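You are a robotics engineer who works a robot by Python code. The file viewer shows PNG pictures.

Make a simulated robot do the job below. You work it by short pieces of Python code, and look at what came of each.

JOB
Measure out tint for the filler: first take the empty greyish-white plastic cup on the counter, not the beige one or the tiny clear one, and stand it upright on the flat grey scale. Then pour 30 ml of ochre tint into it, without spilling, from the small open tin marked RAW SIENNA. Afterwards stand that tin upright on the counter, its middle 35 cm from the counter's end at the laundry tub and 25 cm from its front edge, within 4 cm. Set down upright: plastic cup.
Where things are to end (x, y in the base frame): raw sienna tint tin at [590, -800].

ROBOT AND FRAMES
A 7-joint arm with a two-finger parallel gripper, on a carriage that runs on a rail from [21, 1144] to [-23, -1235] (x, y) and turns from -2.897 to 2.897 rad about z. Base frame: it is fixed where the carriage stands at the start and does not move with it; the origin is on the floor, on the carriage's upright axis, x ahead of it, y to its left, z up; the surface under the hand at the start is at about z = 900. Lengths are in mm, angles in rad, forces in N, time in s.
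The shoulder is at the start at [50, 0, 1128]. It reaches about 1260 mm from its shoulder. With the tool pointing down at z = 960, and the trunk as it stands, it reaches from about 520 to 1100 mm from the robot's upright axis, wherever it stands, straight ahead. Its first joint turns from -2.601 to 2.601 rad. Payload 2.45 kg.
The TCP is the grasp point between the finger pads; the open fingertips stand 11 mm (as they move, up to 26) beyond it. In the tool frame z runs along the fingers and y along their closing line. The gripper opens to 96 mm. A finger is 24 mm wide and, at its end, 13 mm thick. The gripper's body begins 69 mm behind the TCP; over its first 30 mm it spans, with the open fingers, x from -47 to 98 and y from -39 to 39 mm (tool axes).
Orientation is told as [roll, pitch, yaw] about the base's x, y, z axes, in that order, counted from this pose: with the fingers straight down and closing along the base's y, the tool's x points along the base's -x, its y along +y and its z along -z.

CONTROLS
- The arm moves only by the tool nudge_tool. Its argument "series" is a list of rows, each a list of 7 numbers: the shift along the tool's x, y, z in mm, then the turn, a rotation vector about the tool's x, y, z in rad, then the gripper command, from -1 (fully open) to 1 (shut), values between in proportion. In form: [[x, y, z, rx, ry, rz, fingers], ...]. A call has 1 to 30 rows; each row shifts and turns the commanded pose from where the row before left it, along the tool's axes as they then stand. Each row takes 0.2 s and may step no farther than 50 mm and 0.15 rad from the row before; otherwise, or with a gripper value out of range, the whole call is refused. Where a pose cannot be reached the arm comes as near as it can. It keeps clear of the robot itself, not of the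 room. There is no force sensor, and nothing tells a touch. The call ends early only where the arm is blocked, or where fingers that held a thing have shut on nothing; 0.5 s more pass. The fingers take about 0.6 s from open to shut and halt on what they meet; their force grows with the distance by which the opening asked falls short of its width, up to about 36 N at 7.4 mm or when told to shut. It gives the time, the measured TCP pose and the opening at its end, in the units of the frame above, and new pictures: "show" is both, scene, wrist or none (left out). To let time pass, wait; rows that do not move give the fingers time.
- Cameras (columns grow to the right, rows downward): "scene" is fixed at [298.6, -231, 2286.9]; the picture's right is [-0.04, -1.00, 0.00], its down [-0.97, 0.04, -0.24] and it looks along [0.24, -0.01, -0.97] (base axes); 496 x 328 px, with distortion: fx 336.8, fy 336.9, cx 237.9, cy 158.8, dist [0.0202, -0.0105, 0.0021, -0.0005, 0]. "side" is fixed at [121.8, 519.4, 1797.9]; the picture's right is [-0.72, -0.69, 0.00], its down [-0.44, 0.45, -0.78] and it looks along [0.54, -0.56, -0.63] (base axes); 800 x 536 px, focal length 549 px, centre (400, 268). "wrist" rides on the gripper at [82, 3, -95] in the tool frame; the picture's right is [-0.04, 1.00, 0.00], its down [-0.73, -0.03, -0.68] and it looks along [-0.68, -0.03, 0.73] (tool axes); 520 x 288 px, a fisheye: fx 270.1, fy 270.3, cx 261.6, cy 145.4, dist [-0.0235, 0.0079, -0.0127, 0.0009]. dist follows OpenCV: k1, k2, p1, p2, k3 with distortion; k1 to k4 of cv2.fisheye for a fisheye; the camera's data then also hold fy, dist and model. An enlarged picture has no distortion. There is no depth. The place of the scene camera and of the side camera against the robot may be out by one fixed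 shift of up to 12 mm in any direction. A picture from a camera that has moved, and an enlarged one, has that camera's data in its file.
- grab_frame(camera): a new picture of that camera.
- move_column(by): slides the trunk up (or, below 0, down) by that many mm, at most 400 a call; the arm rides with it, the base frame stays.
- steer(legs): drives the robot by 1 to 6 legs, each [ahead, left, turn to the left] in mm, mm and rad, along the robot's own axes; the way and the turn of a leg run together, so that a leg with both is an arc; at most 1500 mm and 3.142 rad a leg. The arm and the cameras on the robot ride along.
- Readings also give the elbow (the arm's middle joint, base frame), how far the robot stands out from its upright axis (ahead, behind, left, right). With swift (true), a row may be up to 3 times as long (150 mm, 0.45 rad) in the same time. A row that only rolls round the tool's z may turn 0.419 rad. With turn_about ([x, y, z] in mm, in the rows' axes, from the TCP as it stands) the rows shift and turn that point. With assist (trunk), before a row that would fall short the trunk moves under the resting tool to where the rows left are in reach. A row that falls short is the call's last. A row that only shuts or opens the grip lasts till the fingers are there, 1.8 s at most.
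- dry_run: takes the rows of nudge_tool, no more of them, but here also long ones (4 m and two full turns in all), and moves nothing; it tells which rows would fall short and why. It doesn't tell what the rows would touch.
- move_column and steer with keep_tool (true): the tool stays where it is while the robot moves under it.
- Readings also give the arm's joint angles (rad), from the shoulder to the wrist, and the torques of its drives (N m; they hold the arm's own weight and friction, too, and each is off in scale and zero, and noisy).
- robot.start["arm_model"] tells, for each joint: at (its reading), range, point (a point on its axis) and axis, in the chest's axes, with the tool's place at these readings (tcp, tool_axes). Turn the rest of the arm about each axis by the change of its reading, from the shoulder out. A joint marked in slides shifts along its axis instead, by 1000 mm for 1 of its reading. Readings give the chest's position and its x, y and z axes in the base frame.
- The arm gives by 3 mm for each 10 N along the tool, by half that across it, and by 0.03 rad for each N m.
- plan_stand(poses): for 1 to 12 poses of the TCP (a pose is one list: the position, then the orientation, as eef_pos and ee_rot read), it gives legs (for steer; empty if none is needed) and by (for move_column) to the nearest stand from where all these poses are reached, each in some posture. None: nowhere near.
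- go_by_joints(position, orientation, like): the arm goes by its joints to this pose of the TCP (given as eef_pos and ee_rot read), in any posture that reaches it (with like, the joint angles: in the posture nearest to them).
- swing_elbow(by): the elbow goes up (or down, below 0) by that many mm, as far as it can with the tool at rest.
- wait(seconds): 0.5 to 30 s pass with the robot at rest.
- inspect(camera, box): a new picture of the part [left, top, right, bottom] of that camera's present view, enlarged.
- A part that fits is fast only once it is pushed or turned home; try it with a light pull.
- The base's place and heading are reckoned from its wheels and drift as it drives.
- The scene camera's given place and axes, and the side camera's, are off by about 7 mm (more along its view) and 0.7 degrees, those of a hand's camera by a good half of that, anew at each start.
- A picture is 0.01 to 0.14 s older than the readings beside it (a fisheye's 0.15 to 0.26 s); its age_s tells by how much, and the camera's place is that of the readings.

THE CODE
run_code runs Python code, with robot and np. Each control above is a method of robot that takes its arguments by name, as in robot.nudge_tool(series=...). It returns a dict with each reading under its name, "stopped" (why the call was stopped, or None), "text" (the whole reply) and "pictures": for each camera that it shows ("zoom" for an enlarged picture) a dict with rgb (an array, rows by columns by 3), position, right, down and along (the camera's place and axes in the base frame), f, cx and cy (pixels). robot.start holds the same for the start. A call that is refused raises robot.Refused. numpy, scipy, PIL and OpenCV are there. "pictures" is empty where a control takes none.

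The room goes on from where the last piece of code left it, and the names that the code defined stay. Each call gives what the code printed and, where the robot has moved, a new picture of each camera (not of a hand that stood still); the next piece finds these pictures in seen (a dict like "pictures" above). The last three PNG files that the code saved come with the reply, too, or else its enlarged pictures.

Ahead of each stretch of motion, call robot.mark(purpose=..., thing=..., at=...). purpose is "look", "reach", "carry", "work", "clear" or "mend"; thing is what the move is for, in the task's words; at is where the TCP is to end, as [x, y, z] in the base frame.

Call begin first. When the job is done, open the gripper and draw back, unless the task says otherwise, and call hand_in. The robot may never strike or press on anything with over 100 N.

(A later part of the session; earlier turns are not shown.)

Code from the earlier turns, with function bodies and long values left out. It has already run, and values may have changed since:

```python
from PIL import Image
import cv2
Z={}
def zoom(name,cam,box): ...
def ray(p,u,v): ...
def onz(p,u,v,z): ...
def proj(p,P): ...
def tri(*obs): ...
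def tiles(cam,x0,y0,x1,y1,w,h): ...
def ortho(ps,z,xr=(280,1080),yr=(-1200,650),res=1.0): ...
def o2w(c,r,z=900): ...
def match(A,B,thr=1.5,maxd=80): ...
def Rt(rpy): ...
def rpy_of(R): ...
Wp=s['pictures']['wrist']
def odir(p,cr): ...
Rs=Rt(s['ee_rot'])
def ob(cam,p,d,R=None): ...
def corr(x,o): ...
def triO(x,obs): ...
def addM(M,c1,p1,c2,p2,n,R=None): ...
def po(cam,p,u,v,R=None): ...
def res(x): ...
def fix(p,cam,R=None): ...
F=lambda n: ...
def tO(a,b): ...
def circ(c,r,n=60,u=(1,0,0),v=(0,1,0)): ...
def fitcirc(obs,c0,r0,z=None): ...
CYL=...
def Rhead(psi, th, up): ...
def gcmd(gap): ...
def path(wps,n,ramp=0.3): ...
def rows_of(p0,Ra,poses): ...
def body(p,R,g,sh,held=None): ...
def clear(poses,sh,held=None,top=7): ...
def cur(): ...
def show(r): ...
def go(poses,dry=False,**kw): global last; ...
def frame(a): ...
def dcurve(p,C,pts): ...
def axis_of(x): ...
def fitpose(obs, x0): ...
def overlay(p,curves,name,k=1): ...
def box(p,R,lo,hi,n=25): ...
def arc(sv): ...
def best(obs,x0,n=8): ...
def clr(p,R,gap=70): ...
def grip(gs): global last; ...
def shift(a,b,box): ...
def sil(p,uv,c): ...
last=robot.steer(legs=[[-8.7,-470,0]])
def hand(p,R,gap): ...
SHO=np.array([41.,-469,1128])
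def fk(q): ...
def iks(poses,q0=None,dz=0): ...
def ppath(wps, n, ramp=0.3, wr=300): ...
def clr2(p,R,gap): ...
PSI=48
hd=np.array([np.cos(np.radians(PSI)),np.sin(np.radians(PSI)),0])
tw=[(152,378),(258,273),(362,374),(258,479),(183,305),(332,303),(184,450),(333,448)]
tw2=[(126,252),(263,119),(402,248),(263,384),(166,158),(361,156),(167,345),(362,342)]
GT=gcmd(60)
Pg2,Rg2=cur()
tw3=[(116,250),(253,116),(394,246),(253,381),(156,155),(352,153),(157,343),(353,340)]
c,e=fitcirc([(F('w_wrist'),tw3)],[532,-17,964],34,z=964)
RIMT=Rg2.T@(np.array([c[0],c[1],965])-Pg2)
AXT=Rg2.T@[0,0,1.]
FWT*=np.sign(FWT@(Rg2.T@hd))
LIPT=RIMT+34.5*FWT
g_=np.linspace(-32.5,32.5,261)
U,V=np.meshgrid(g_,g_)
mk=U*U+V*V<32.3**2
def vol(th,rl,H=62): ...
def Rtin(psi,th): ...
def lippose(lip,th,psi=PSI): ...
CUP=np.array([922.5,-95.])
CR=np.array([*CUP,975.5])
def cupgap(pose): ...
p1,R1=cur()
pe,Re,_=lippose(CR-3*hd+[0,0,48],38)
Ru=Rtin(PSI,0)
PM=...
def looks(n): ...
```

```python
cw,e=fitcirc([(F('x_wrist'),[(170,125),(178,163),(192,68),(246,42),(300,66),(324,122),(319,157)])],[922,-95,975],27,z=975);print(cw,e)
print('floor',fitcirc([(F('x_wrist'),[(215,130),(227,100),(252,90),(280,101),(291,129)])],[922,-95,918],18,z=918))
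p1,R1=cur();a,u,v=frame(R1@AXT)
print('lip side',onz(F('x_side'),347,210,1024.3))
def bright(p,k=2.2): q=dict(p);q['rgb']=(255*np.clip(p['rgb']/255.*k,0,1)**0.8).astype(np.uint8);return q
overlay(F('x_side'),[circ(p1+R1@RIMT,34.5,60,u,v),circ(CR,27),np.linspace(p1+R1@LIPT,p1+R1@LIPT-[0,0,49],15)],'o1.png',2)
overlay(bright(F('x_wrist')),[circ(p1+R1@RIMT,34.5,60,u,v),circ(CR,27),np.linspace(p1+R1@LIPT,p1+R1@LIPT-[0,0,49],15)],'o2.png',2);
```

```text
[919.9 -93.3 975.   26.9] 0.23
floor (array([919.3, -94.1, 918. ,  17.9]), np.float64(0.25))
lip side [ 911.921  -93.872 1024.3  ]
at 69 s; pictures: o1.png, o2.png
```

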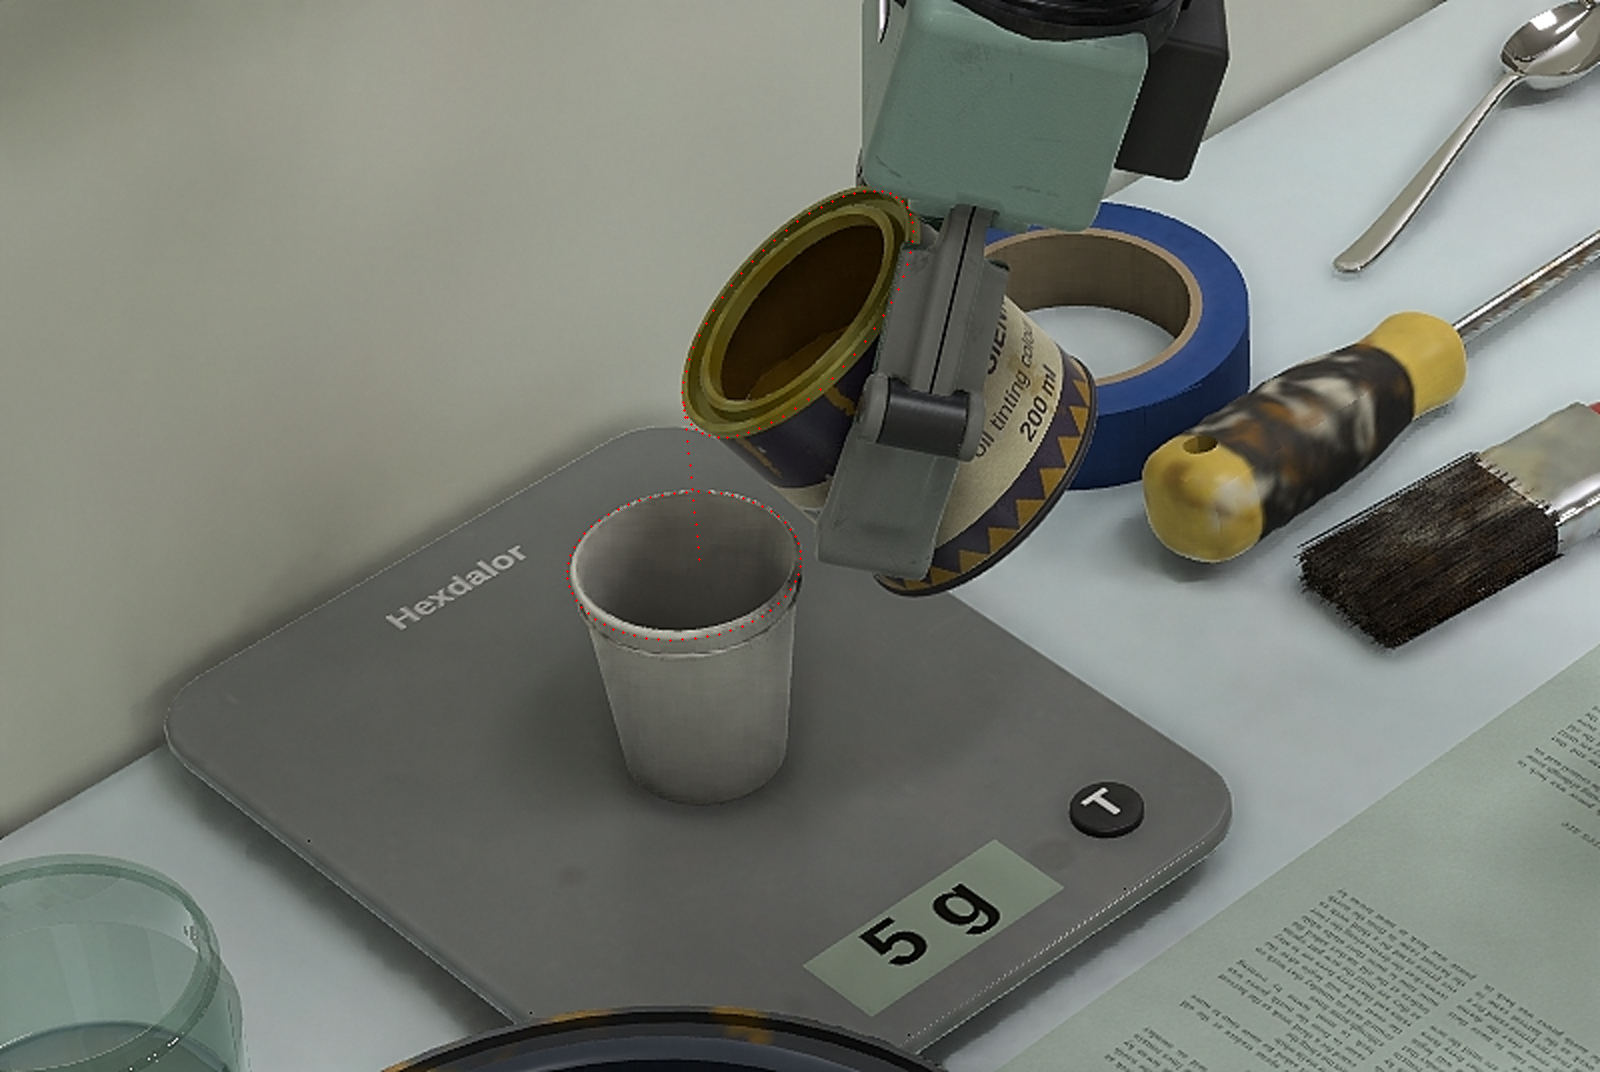

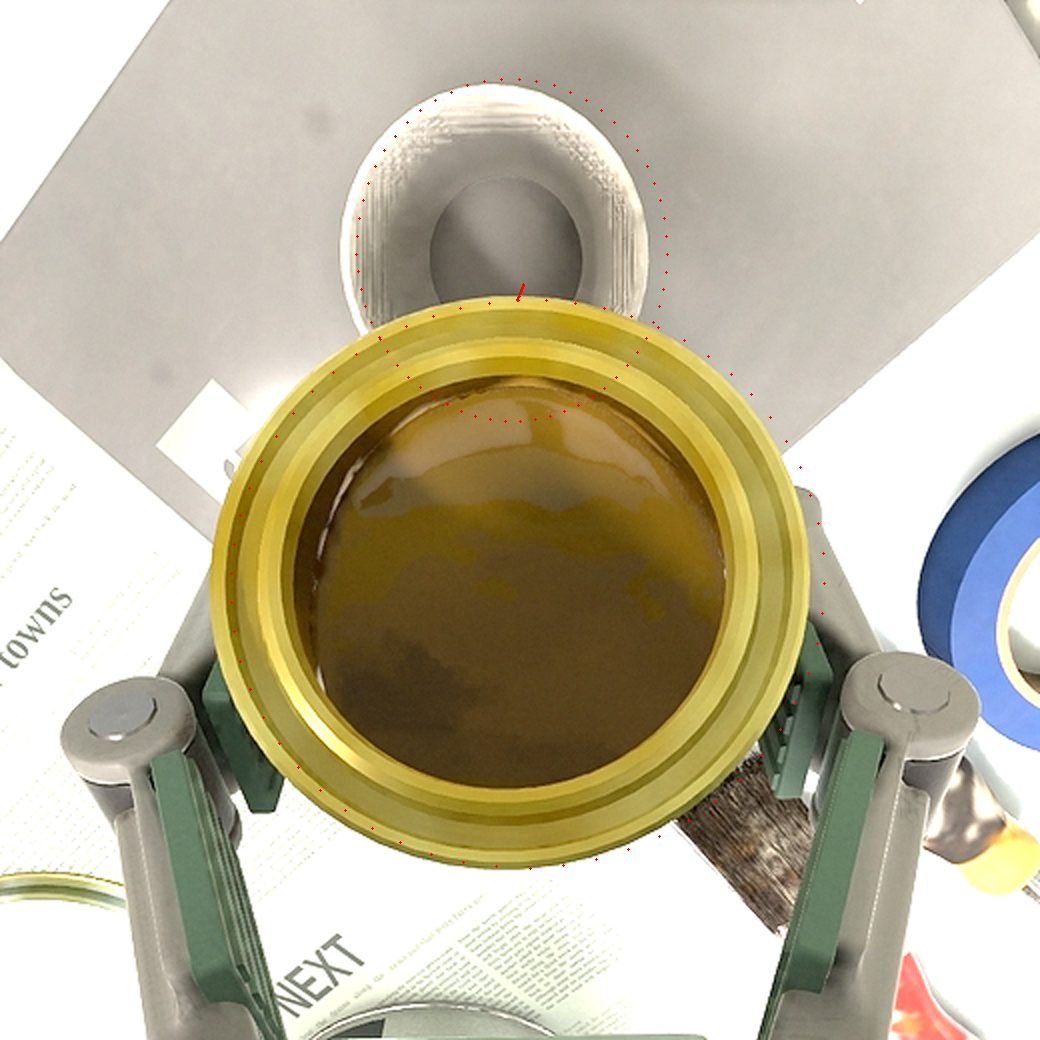

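```python
CMD=cur()
def hlip(t): t=np.radians(t);return 26/np.tan(t)+7.5/np.sin(t)
def tpose(t): return lippose(CR-1*hd+[0,0,hlip(t)],t)
def go2(poses):
    global last,CMD
    last=robot.nudge_tool(series=rows_of(*CMD,poses));CMD=poses[-1][:2];show(last)
robot.mark(purpose='work',thing='raw sienna tint tin',at=tpose(56)[0].tolist())
go2(path([(*CMD,GT),tpose(44),tpose(50)],10,.4));TH=50
looks('y')
```

```text
{'stopped': None, 'time': 71.5, 'eef_pos': [890.8, -129.4, 1018.2], 'ee_rot': [-0.004, 0.089, -2.31], 'finger_gap': 67.0, 'joint angles': [-0.365, 1.688, 0.222, 0.222, 0.042, -1.609, 2.679], 'joint torques': [1.16, 33.34, 5.85, 2.4, 0.16, 0.25, 0.05], 'chest position': [-9.3, -468.0, 1127.3], 'robot x, y, heading': [-8.6, -469.0, -0.002]}
lip [ 921.561  -94.119 1007.809] tilt 50.2 gap 7.4
at 72 s; pictures: scene, wrist, side, 175_zoom.png, 176_zoom.png
```

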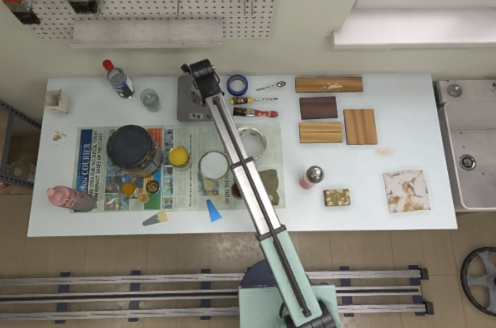

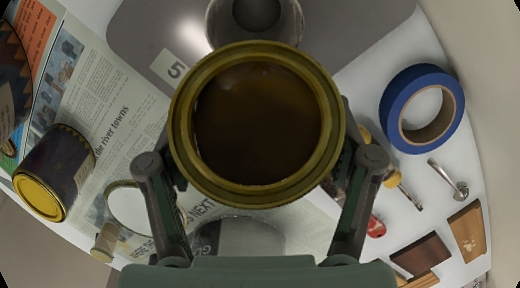

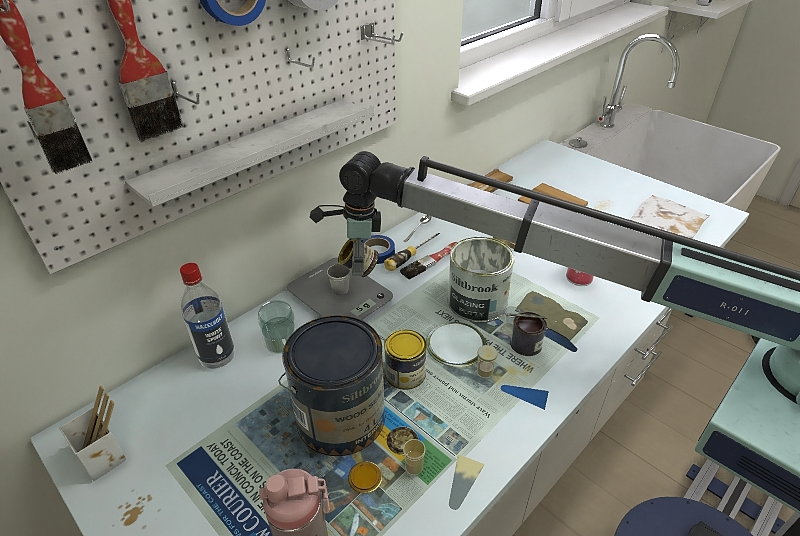

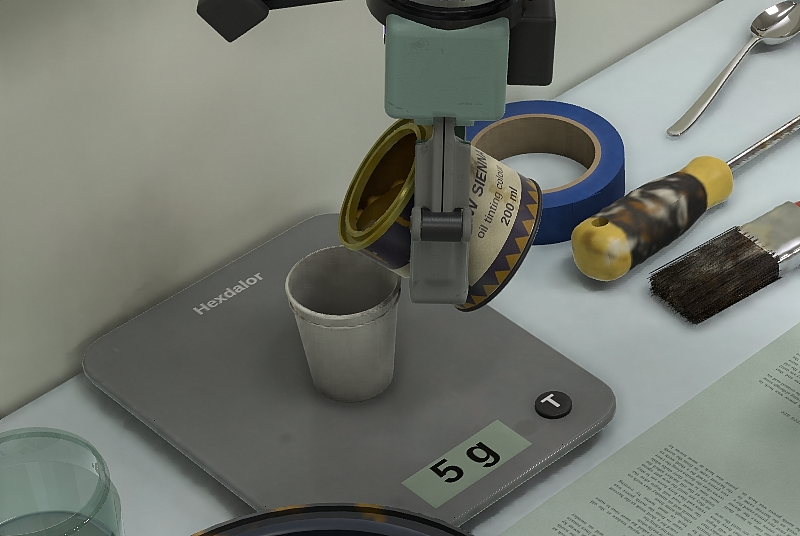

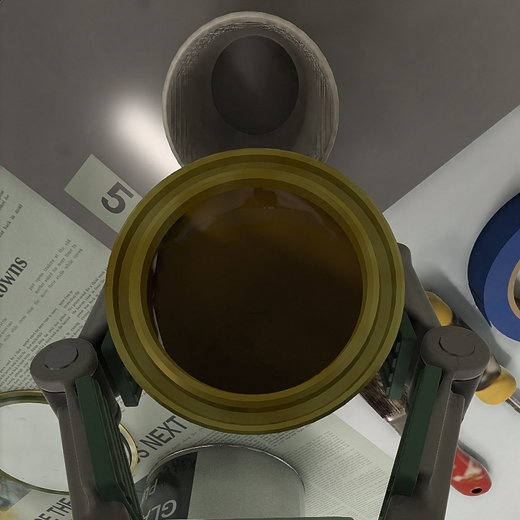

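```python
def tilt(t,n):
    global TH
    go2(path([(*CMD,GT),tpose((TH+t)/2),tpose(t)],n,.4));TH=t
tilt(57,5)
looks('z')
```

```text
{'stopped': None, 'time': 75.2, 'eef_pos': [891.5, -128.8, 1016.9], 'ee_rot': [-0.003, -0.035, -2.307], 'finger_gap': 67.0, 'joint angles': [-0.379, 1.684, 0.234, 0.234, -0.012, -1.717, 2.688], 'joint torques': [1.63, 32.44, 6.13, 3.97, 0.06, 0.09, 0.17], 'chest position': [-9.3, -467.9, 1127.3], 'robot x, y, heading': [-8.6, -469.0, -0.002]}
lip [ 921.062  -94.656 1000.8  ] tilt 57.3 gap 7.0
at 75 s; pictures: scene, wrist, side, 179_zoom.png, 180_zoom.png
```

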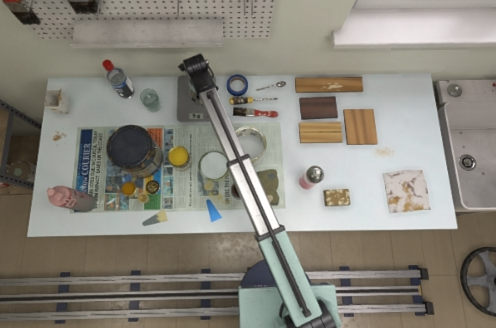

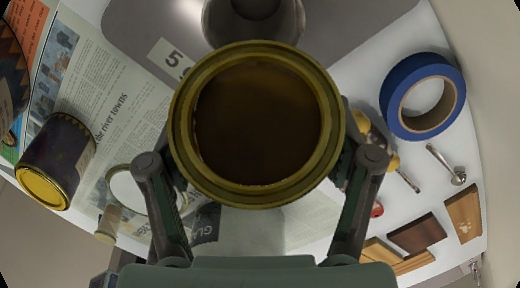

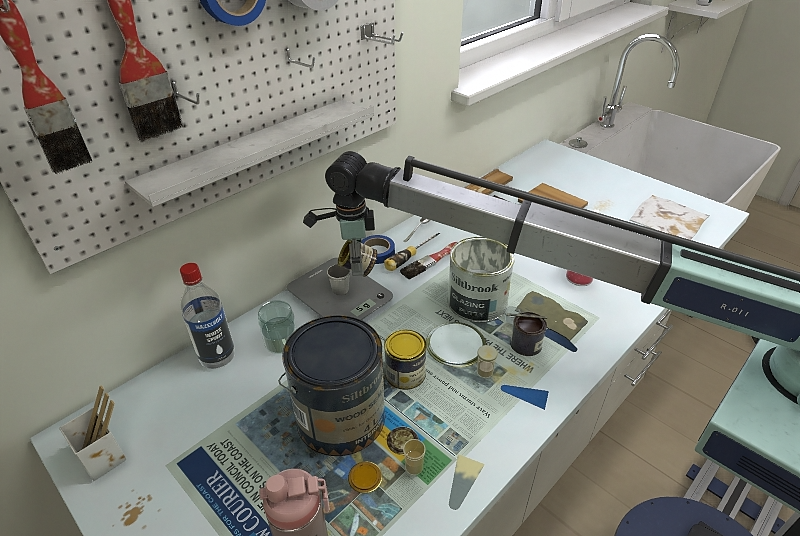

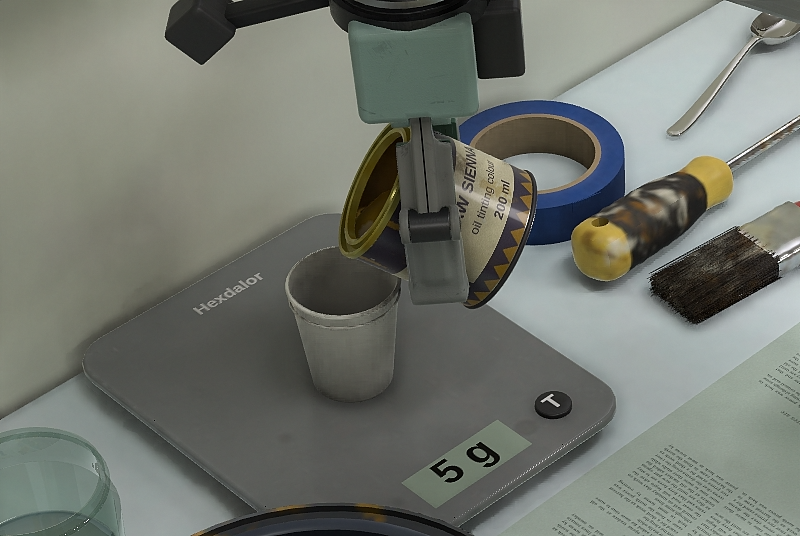

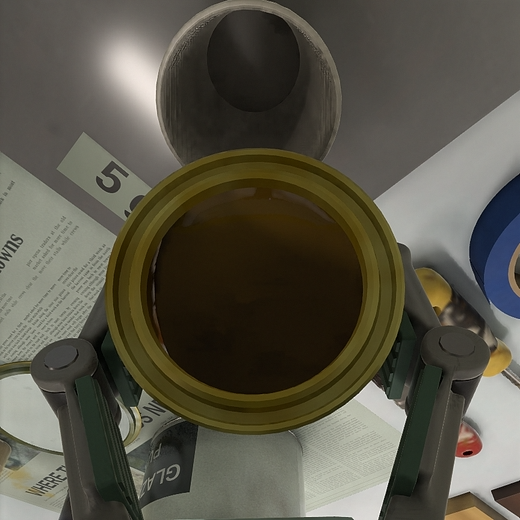

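```python
def looks(n):
    for nm,cam,b in((n+'_side','side',[305,232,395,320]),(n+'_wrist','wrist',[150,0,370,215])):
        Z[nm]=robot.inspect(camera=cam,box=b)['pictures']['zoom']
    Image.fromarray(bright(Z[n+'_side'],1.2)['rgb']).save('l1.png');Image.fromarray(bright(Z[n+'_wrist'],1.7)['rgb']).save('l2.png')
    p,R=cur();print('lip',p+R@LIPT,'tilt',np.degrees(np.arccos((R@AXT)[2])).round(1),'gap',cupgap((p,R,0)))
tilt(61,4)
looks('aa')
```

```text
{'stopped': None, 'time': 80.2, 'eef_pos': [892.6, -126.8, 1017.4], 'ee_rot': [-0.006, -0.106, -2.307], 'finger_gap': 67.0, 'joint angles': [-0.387, 1.682, 0.241, 0.241, -0.042, -1.778, 2.691], 'joint torques': [0.9, 33.25, 6.51, 2.81, -0.06, -0.1, 0.19], 'chest position': [-9.3, -467.9, 1127.3], 'robot x, y, heading': [-8.6, -469.0, -0.002]}
lip [921.287 -93.557 998.14 ] tilt 61.4 gap 6.7
at 80 s; pictures: scene, wrist, side, l1.png, l2.png
```

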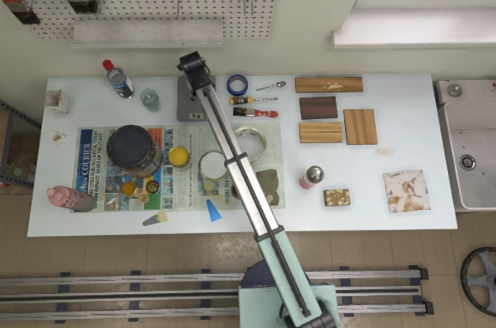

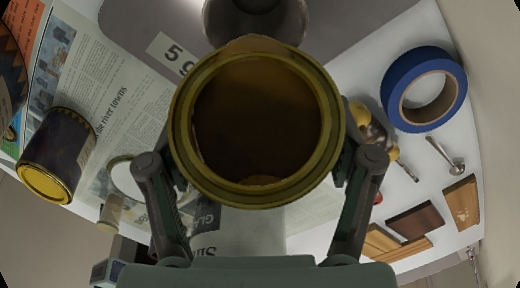

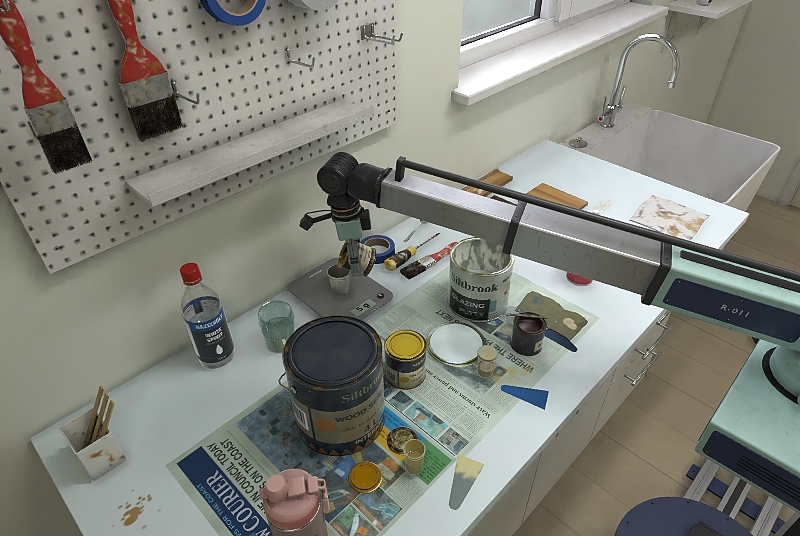

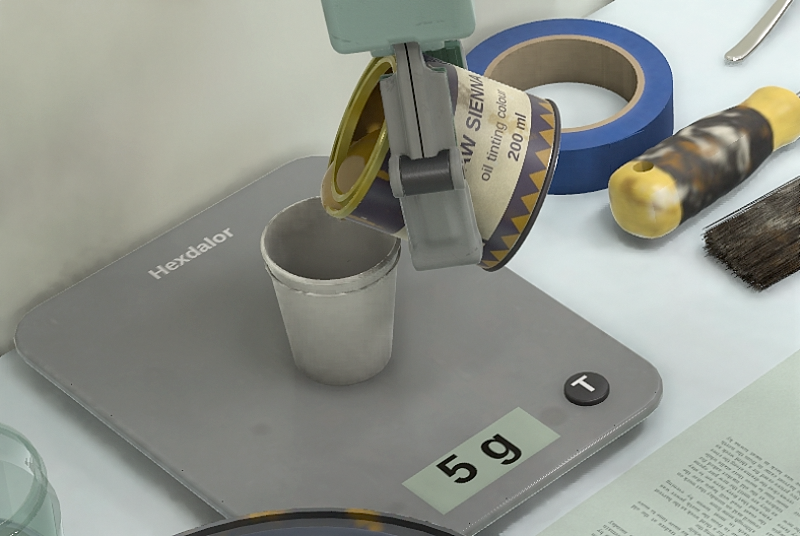

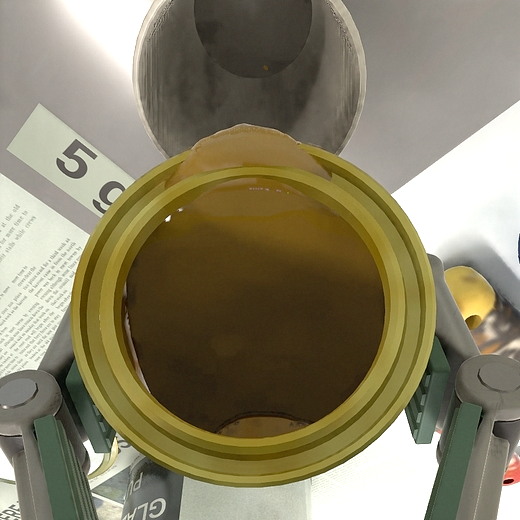

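```python
tilt(65,4)
looks('ab')
```

```text
{'stopped': None, 'time': 85.1, 'eef_pos': [892.9, -126.8, 1018.0], 'ee_rot': [-0.004, -0.173, -2.307], 'finger_gap': 67.0, 'joint angles': [-0.394, 1.679, 0.248, 0.248, -0.072, -1.838, 2.691], 'joint torques': [0.84, 33.27, 5.69, 2.5, -0.12, -0.14, 0.1], 'chest position': [-9.2, -467.9, 1127.3], 'robot x, y, heading': [-8.6, -469.0, -0.002]}
lip [920.676 -94.605 995.843] tilt 65.2 gap 7.5
at 85 s; pictures: scene, wrist, side, l1.png, l2.png
```

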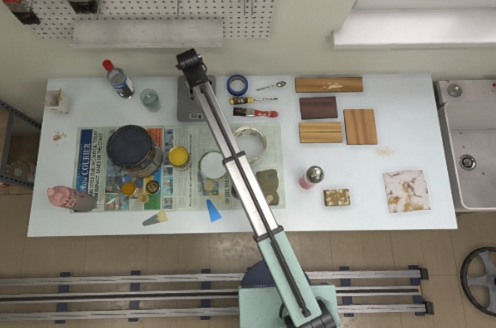

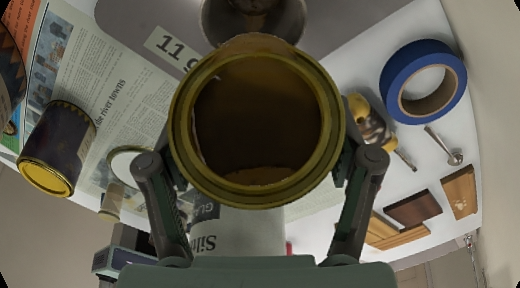

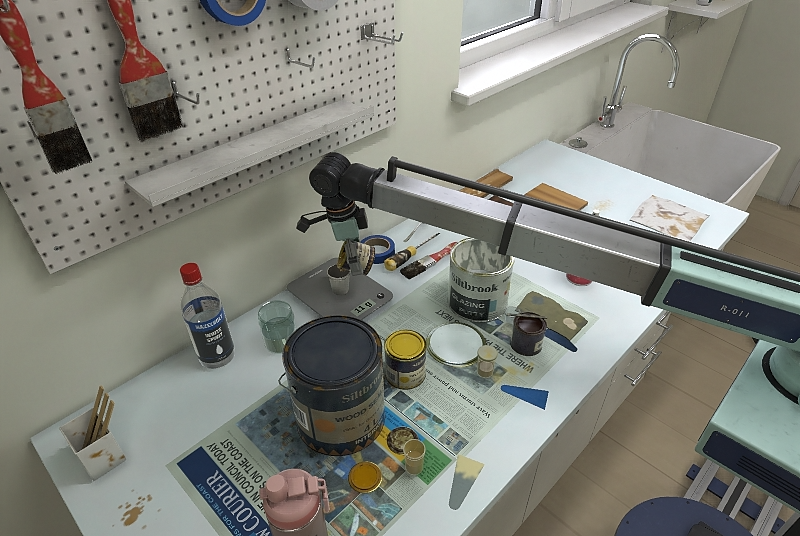

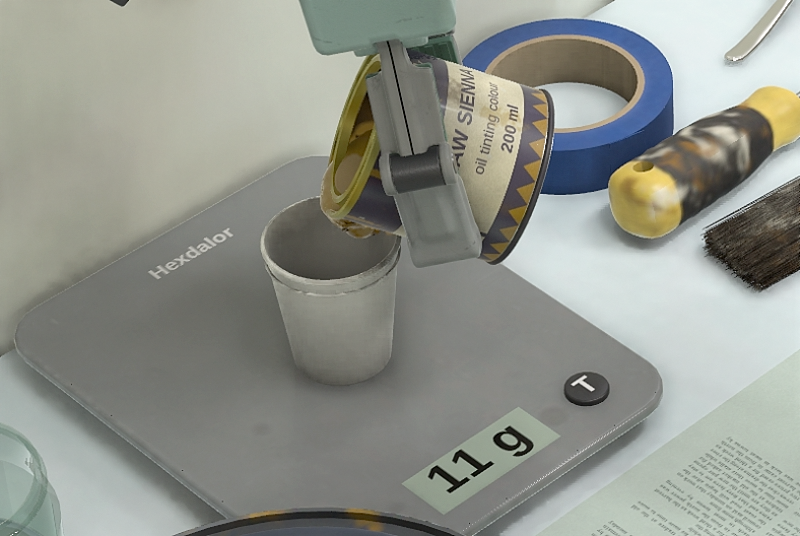

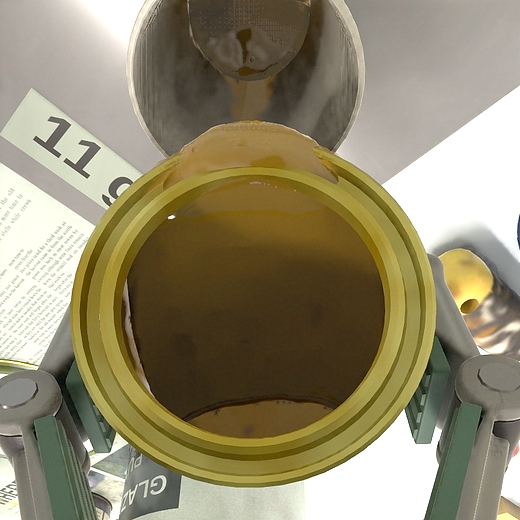

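```python
zoom('ac_side','side',[322,250,367,298]);zoom('ac_scene','scene',[178,80,214,106])
Image.fromarray(bright(Z['ac_side'],1.3)['rgb']).save('l1.png');Image.fromarray(bright(Z['ac_scene'],1.3)['rgb']).save('l2.png')
```

```text
ac_side (536, 800, 3) {'position': array([ 121.8,  519.4, 1797.9]), 'right': array([-0.72 , -0.694,  0.   ]), 'down': array([-0.437,  0.453, -0.777]), 'along': array([ 0.539, -0.559, -0.63 ]), 'f': 6130.4, 'cx': 1019.8, 'cy': 201.0, 'age_s': 0.083}
ac_scene (324, 496, 3) {'position': array([ 298.6, -231. , 2286.9]), 'right': array([-0.041, -0.999,  0.   ]), 'down': array([-0.971,  0.04 , -0.237]), 'along': array([ 0.237, -0.01 , -0.971]), 'f': 4198.0, 'cx': 769.5, 'cy': 982.1, 'age_s': 0.071}
at 89 s; pictures: l1.png, l2.png
```

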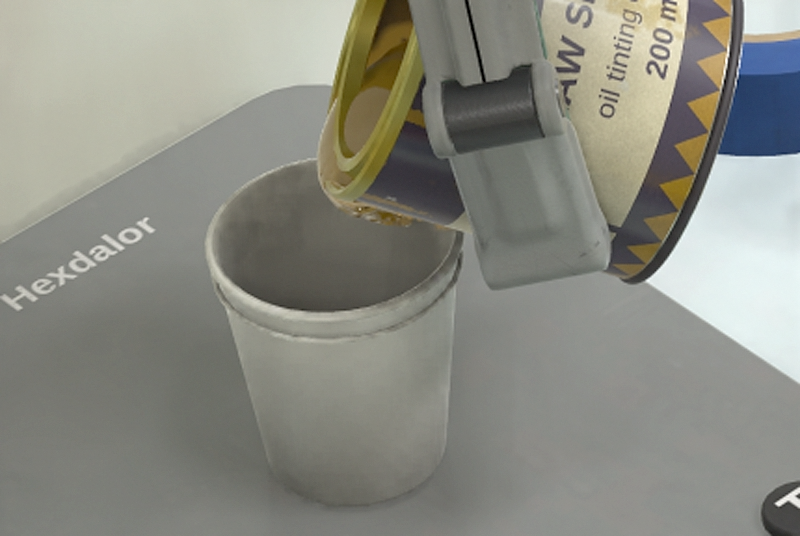

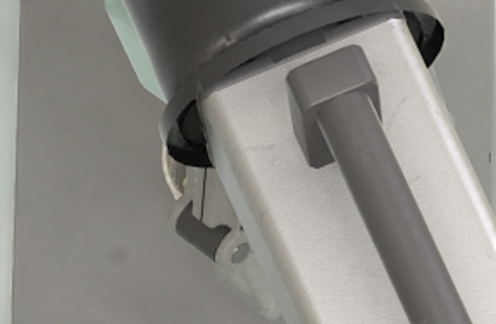

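```python
def hlip(t): t=np.radians(t);return 35/np.tan(t)+8/np.sin(t)
def tpose(t,psi=PSI): return lippose(CR+8*hd+[0,0,hlip(t)],t,psi)
robot.mark(purpose='work',thing='raw sienna tint tin',at=tpose(71)[0].tolist())
go2(path([(*CMD,GT),tpose(67),tpose(71)],6,.3));TH=71
looks('ad')
```

```text
{'stopped': None, 'time': 90.6, 'eef_pos': [901.5, -117.8, 1021.9], 'ee_rot': [0.0, -0.28, -2.309], 'finger_gap': 67.0, 'joint angles': [-0.41, 1.674, 0.264, 0.264, -0.12, -1.927, 2.695], 'joint torques': [1.52, 35.11, 6.63, 2.42, -0.1, -0.29, 0.15], 'chest position': [-9.3, -468.0, 1127.3], 'robot x, y, heading': [-8.6, -469.0, -0.002]}
lip [927.626 -87.631 995.326] tilt 71.3 gap 7.2
at 91 s; pictures: scene, wrist, side, l1.png, l2.png
```

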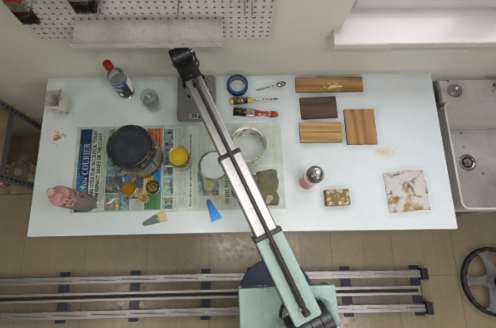

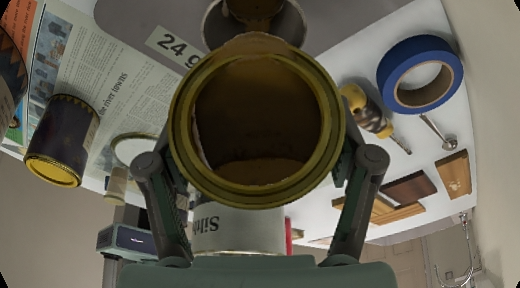

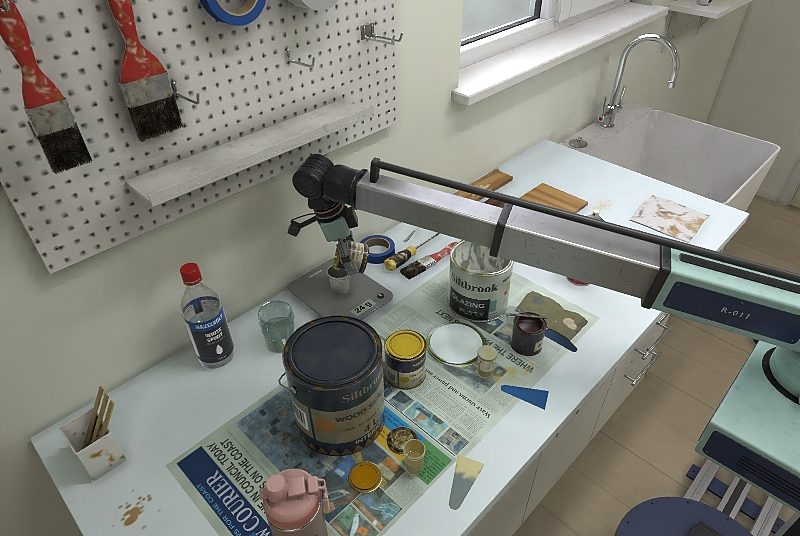

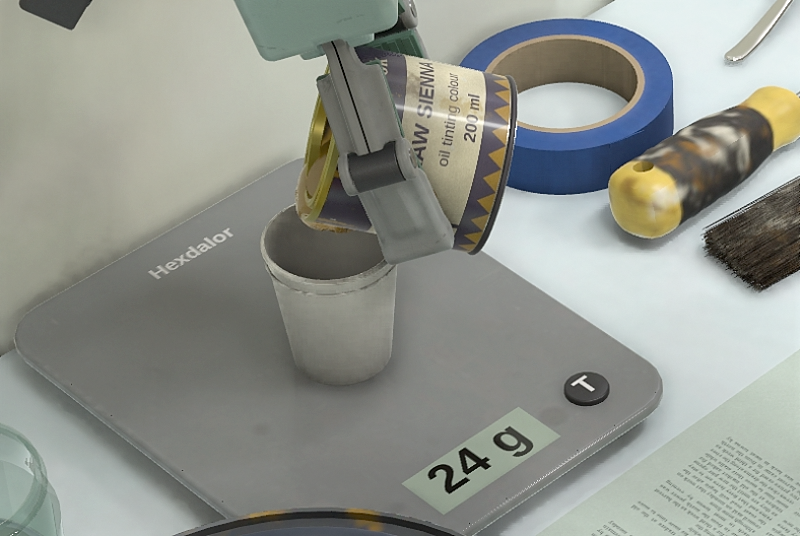

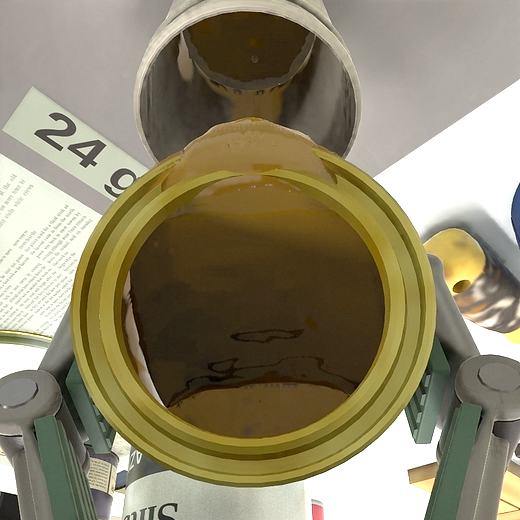

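```python
zoom('ae_wrist','wrist',[195,0,315,70]);zoom('ae_side','side',[315,250,385,320])
Image.fromarray(bright(Z['ae_wrist'],2)['rgb']).resize((1040,1040),Image.BICUBIC).save('l1.png');Image.fromarray(bright(Z['ae_side'],1.3)['rgb']).save('l2.png')
```

```text
ae_wrist (520, 520, 3) {'position': array([ 974.7,  -42.1, 1091.7]), 'right': array([ 0.713, -0.701,  0.012]), 'down': array([-0.372, -0.364,  0.854]), 'along': array([-0.594, -0.614, -0.52 ]), 'f': 1024.0, 'cx': 289.5, 'cy': 722.6, 'age_s': 0.223}
ae_side (536, 800, 3) {'position': array([ 121.8,  519.4, 1797.9]), 'right': array([-0.72 , -0.694,  0.   ]), 'down': array([-0.437,  0.453, -0.777]), 'along': array([ 0.539, -0.559, -0.63 ]), 'f': 4203.7, 'cx': 782.9, 'cy': 137.8, 'age_s': 0.093}
at 94 s; pictures: l1.png, l2.png
```

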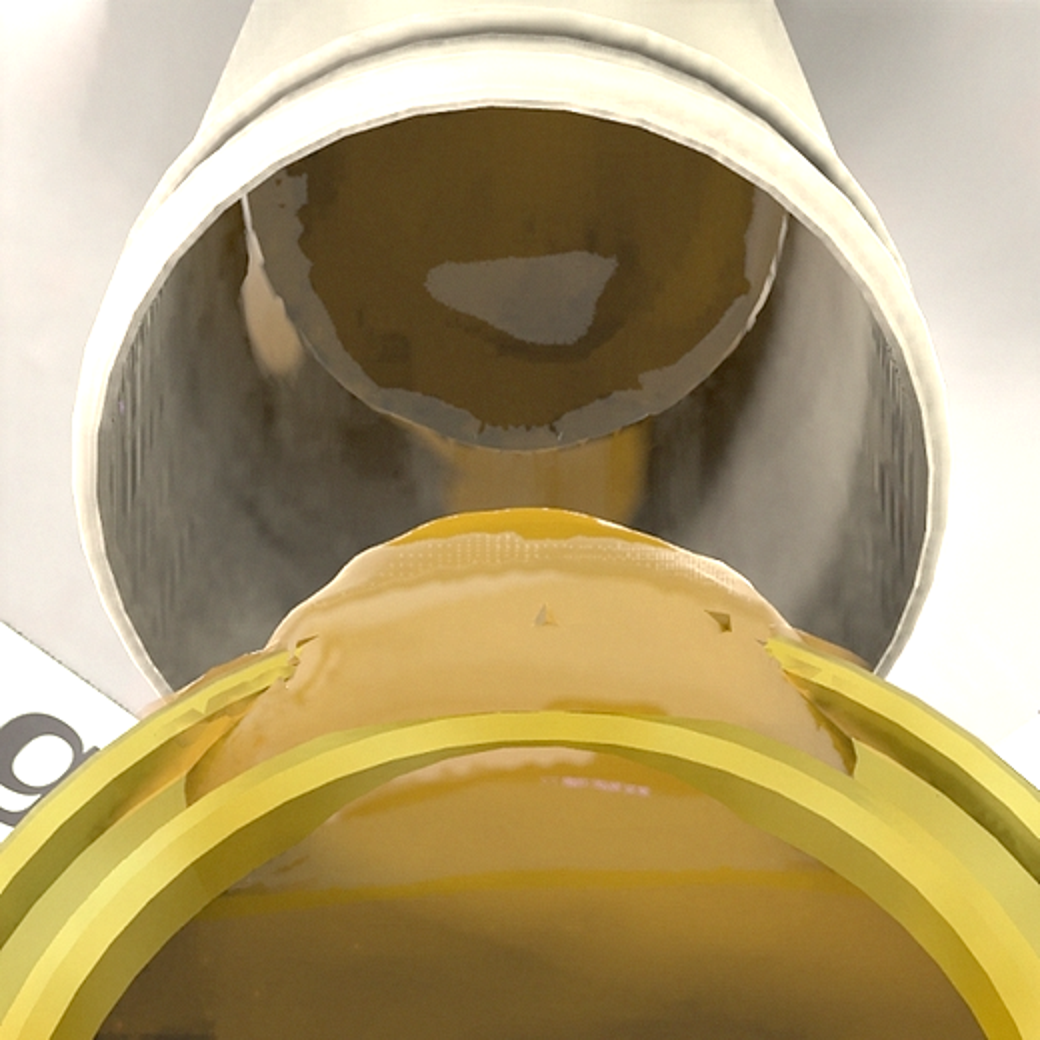

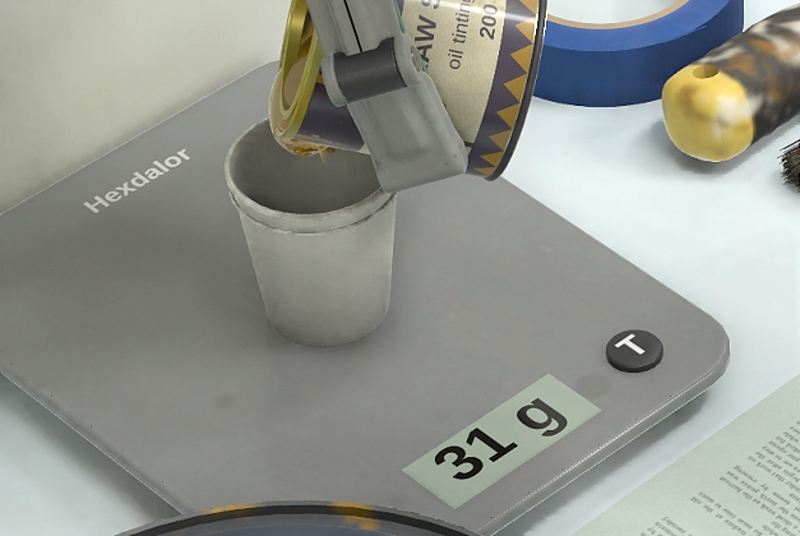

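```python
def rin(z): return 18.1+(z-917.5)*(25.5-18.1)/(975.5-917.5)
def cupvol(z): r=rin(z);return np.pi*(z-917.5)*(18.1**2+18.1*r+r*r)/3000
def level(p,rimpts,pts):
    c,e=fitcirc([(p,rimpts)],[922,-95,975.5],25.5,z=975.5);out=[]
    for uv in pts:
        zs=np.arange(975,915,-0.05);o,d=ray(p,*uv);X=o+np.outer((zs-o[2])/d[2],d)
        f=np.linalg.norm(X[:,:2]-c[:2],axis=1)-rin(zs);i=np.where((f[:-1]<0)&(f[1:]>=0))[0]
        out.append(zs[i[-1]] if len(i) else np.nan)
    z=np.nanmedian(out);print('rim',c,e,'levels',np.round(out,1),'ml',round(cupvol(z),1))
h2=lambda L:[(a/2,b/2) for a,b in L]
level(F('ae_wrist'),h2([(97,490),(130,335),(240,197),(380,122),(510,105),(660,134),(790,214),(890,345),(927,500),(905,630),(135,635)]),h2([(310,350),(380,412),(450,441),(530,452),(600,439),(670,408),(740,338)]))
level(F('ad_wrist'),[(139,102),(152,58),(183,29),(248,11),(315,34),(345,66),(357,108),(350,145),(150,148)],[(215,89),(252,99),(285,91)])
r=robot.inspect(camera='side',box=[315,250,385,320]);print(r['text'][:100])
```

```text
rim [918.3 -96.4 975.5  26. ] 0.35 levels [933.5 933.7 933.6 933.8 933.7 934.2 934.3] ml 18.6
rim [918.4 -96.3 975.5  26.1] 0.34 levels [933.  933.4 934.2] ml 18.2
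7.66 times; it has an f, cx and cy of its own
at 94 s; pictures: 198_zoom.png
```

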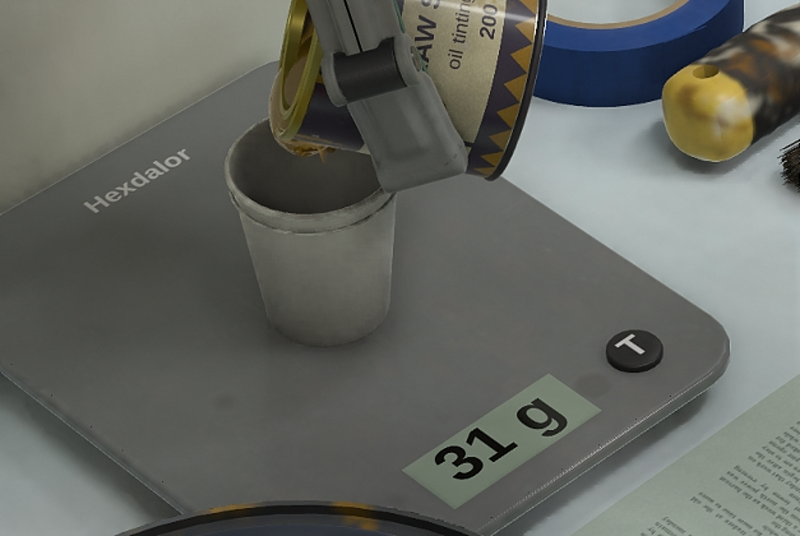

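```python
def level(p,rimpts,pts):
    c,e=fitcirc([(p,rimpts)],[922,-95,975.5],25.5,z=975.5)
    q=dict(p);C=np.array([c[0],c[1],975.5]);q['position']=C+(p['position']-C)*25.5/c[3];out=[]
    for uv in pts:
        zs=np.arange(975,915,-0.05);o,d=ray(q,*uv);X=o+np.outer((zs-o[2])/d[2],d)
        f=np.linalg.norm(X[:,:2]-c[:2],axis=1)-rin(zs);i=np.where((f[:-1]<0)&(f[1:]>=0))[0]
        out.append(zs[i[-1]] if len(i) else np.nan)
    z=np.nanmedian(out);print('rim',c,e,'levels',np.round(out,1),'ml',round(cupvol(z),1));return q,C,z
q,C,z=level(F('ae_wrist'),h2([(97,490),(130,335),(240,197),(380,122),(510,105),(660,134),(790,214),(890,345),(927,500),(905,630),(135,635)]),h2([(310,350),(380,412),(450,441),(530,452),(600,439),(670,408),(740,338)]))
print('empty floor');level(F('y_wrist'),[(166,110),(187,48),(248,16),(308,42),(334,106),(326,152),(176,152)],[(230,127),(255,135),(280,126)])
level(F('z_wrist'),[(160,90),(183,34),(248,5),(312,31),(337,92),(327,145),(172,145)],[(228,103),(255,111),(280,102)])
def inTool(p):
    R=np.stack([p['right'],p['down'],p['along']],1)@np.stack([Wp['right'],Wp['down'],Wp['along']],1).T@Rs
    q=fix(p,'wrist');q['position']=(F('w_wrist')['position']-Pg2)@Rg2
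    for k in('right','down','along'):q[k]=q[k]@R
    return q
for n,uv,t in(('aa_wrist',(265,414),61.4),('ab_wrist',(262,394),65.2),('ad_wrist',(262,381),71.3)):
    o,d=ray(inTool(Z[n]),*uv);o=o-RIMT
    print(n,[(h,round(float((o+d*(h-o@AXT)/(d@AXT))@FWT),1)) for h in(-50,-63)],'flat plane through lip would give',25.4-61/np.tan(np.radians(t)))
zoom('af_wrist','wrist',[175,35,340,200])
Image.fromarray(bright(Z['af_wrist'],3)['rgb']).resize((1040,1040),Image.BICUBIC).save('l1.png')
overlay(bright(q,2),[circ(C,25.5),circ([C[0],C[1],z],rin(z)),circ([C[0],C[1],917.5],18.1)],'l2.png',2)
Image.fromarray(np.hstack([cv2.resize(bright(Z[n],2.5)['rgb'][80:280,330:470],None,fx=4,fy=4,interpolation=cv2.INTER_CUBIC) for n in('x_side','y_side','z_side')])).save('l3.png')
print([(zz,round(cupvol(zz),1)) for zz in range(934,948,2)])
```

```text
rim [918.3 -96.4 975.5  26. ] 0.35 levels [933.5 933.8 933.7 933.9 933.9 934.2 934.1] ml 18.8
empty floor
rim [917.9 -94.5 975.5  26. ] 0.23 levels [919.2 918.5 918. ] ml 1.0
rim [919.8 -93.8 975.5  25.8] 0.4 levels [919.3 919.1 919.3] ml 1.8
aa_wrist [(-50, -16.5), (-63, -15.0)] flat plane through lip would give -7.858279660995841
ab_wrist [(-50, -11.0), (-63, -9.0)] flat plane through lip would give -2.7859570591772957
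ad_wrist [(-50, -7.3), (-63, -5.0)] flat plane through lip would give 4.752639128594737
af_wrist (520, 520, 3) {'position': array([ 974.7,  -42.1, 1091.7]), 'right': array([ 0.713, -0.701,  0.012]), 'down': array([-0.372, -0.364,  0.854]), 'along': array([-0.594, -0.614, -0.52 ]), 'f': 770.8, 'cx': 273.8, 'cy': 352.2, 'age_s': 0.223}
[(934, 19.0), (936, 21.6), (938, 24.3), (940, 27.0), (942, 29.8), (944, 32.7), (946, 35.6)]
at 94 s; pictures: l1.png, l2.png, l3.png
```

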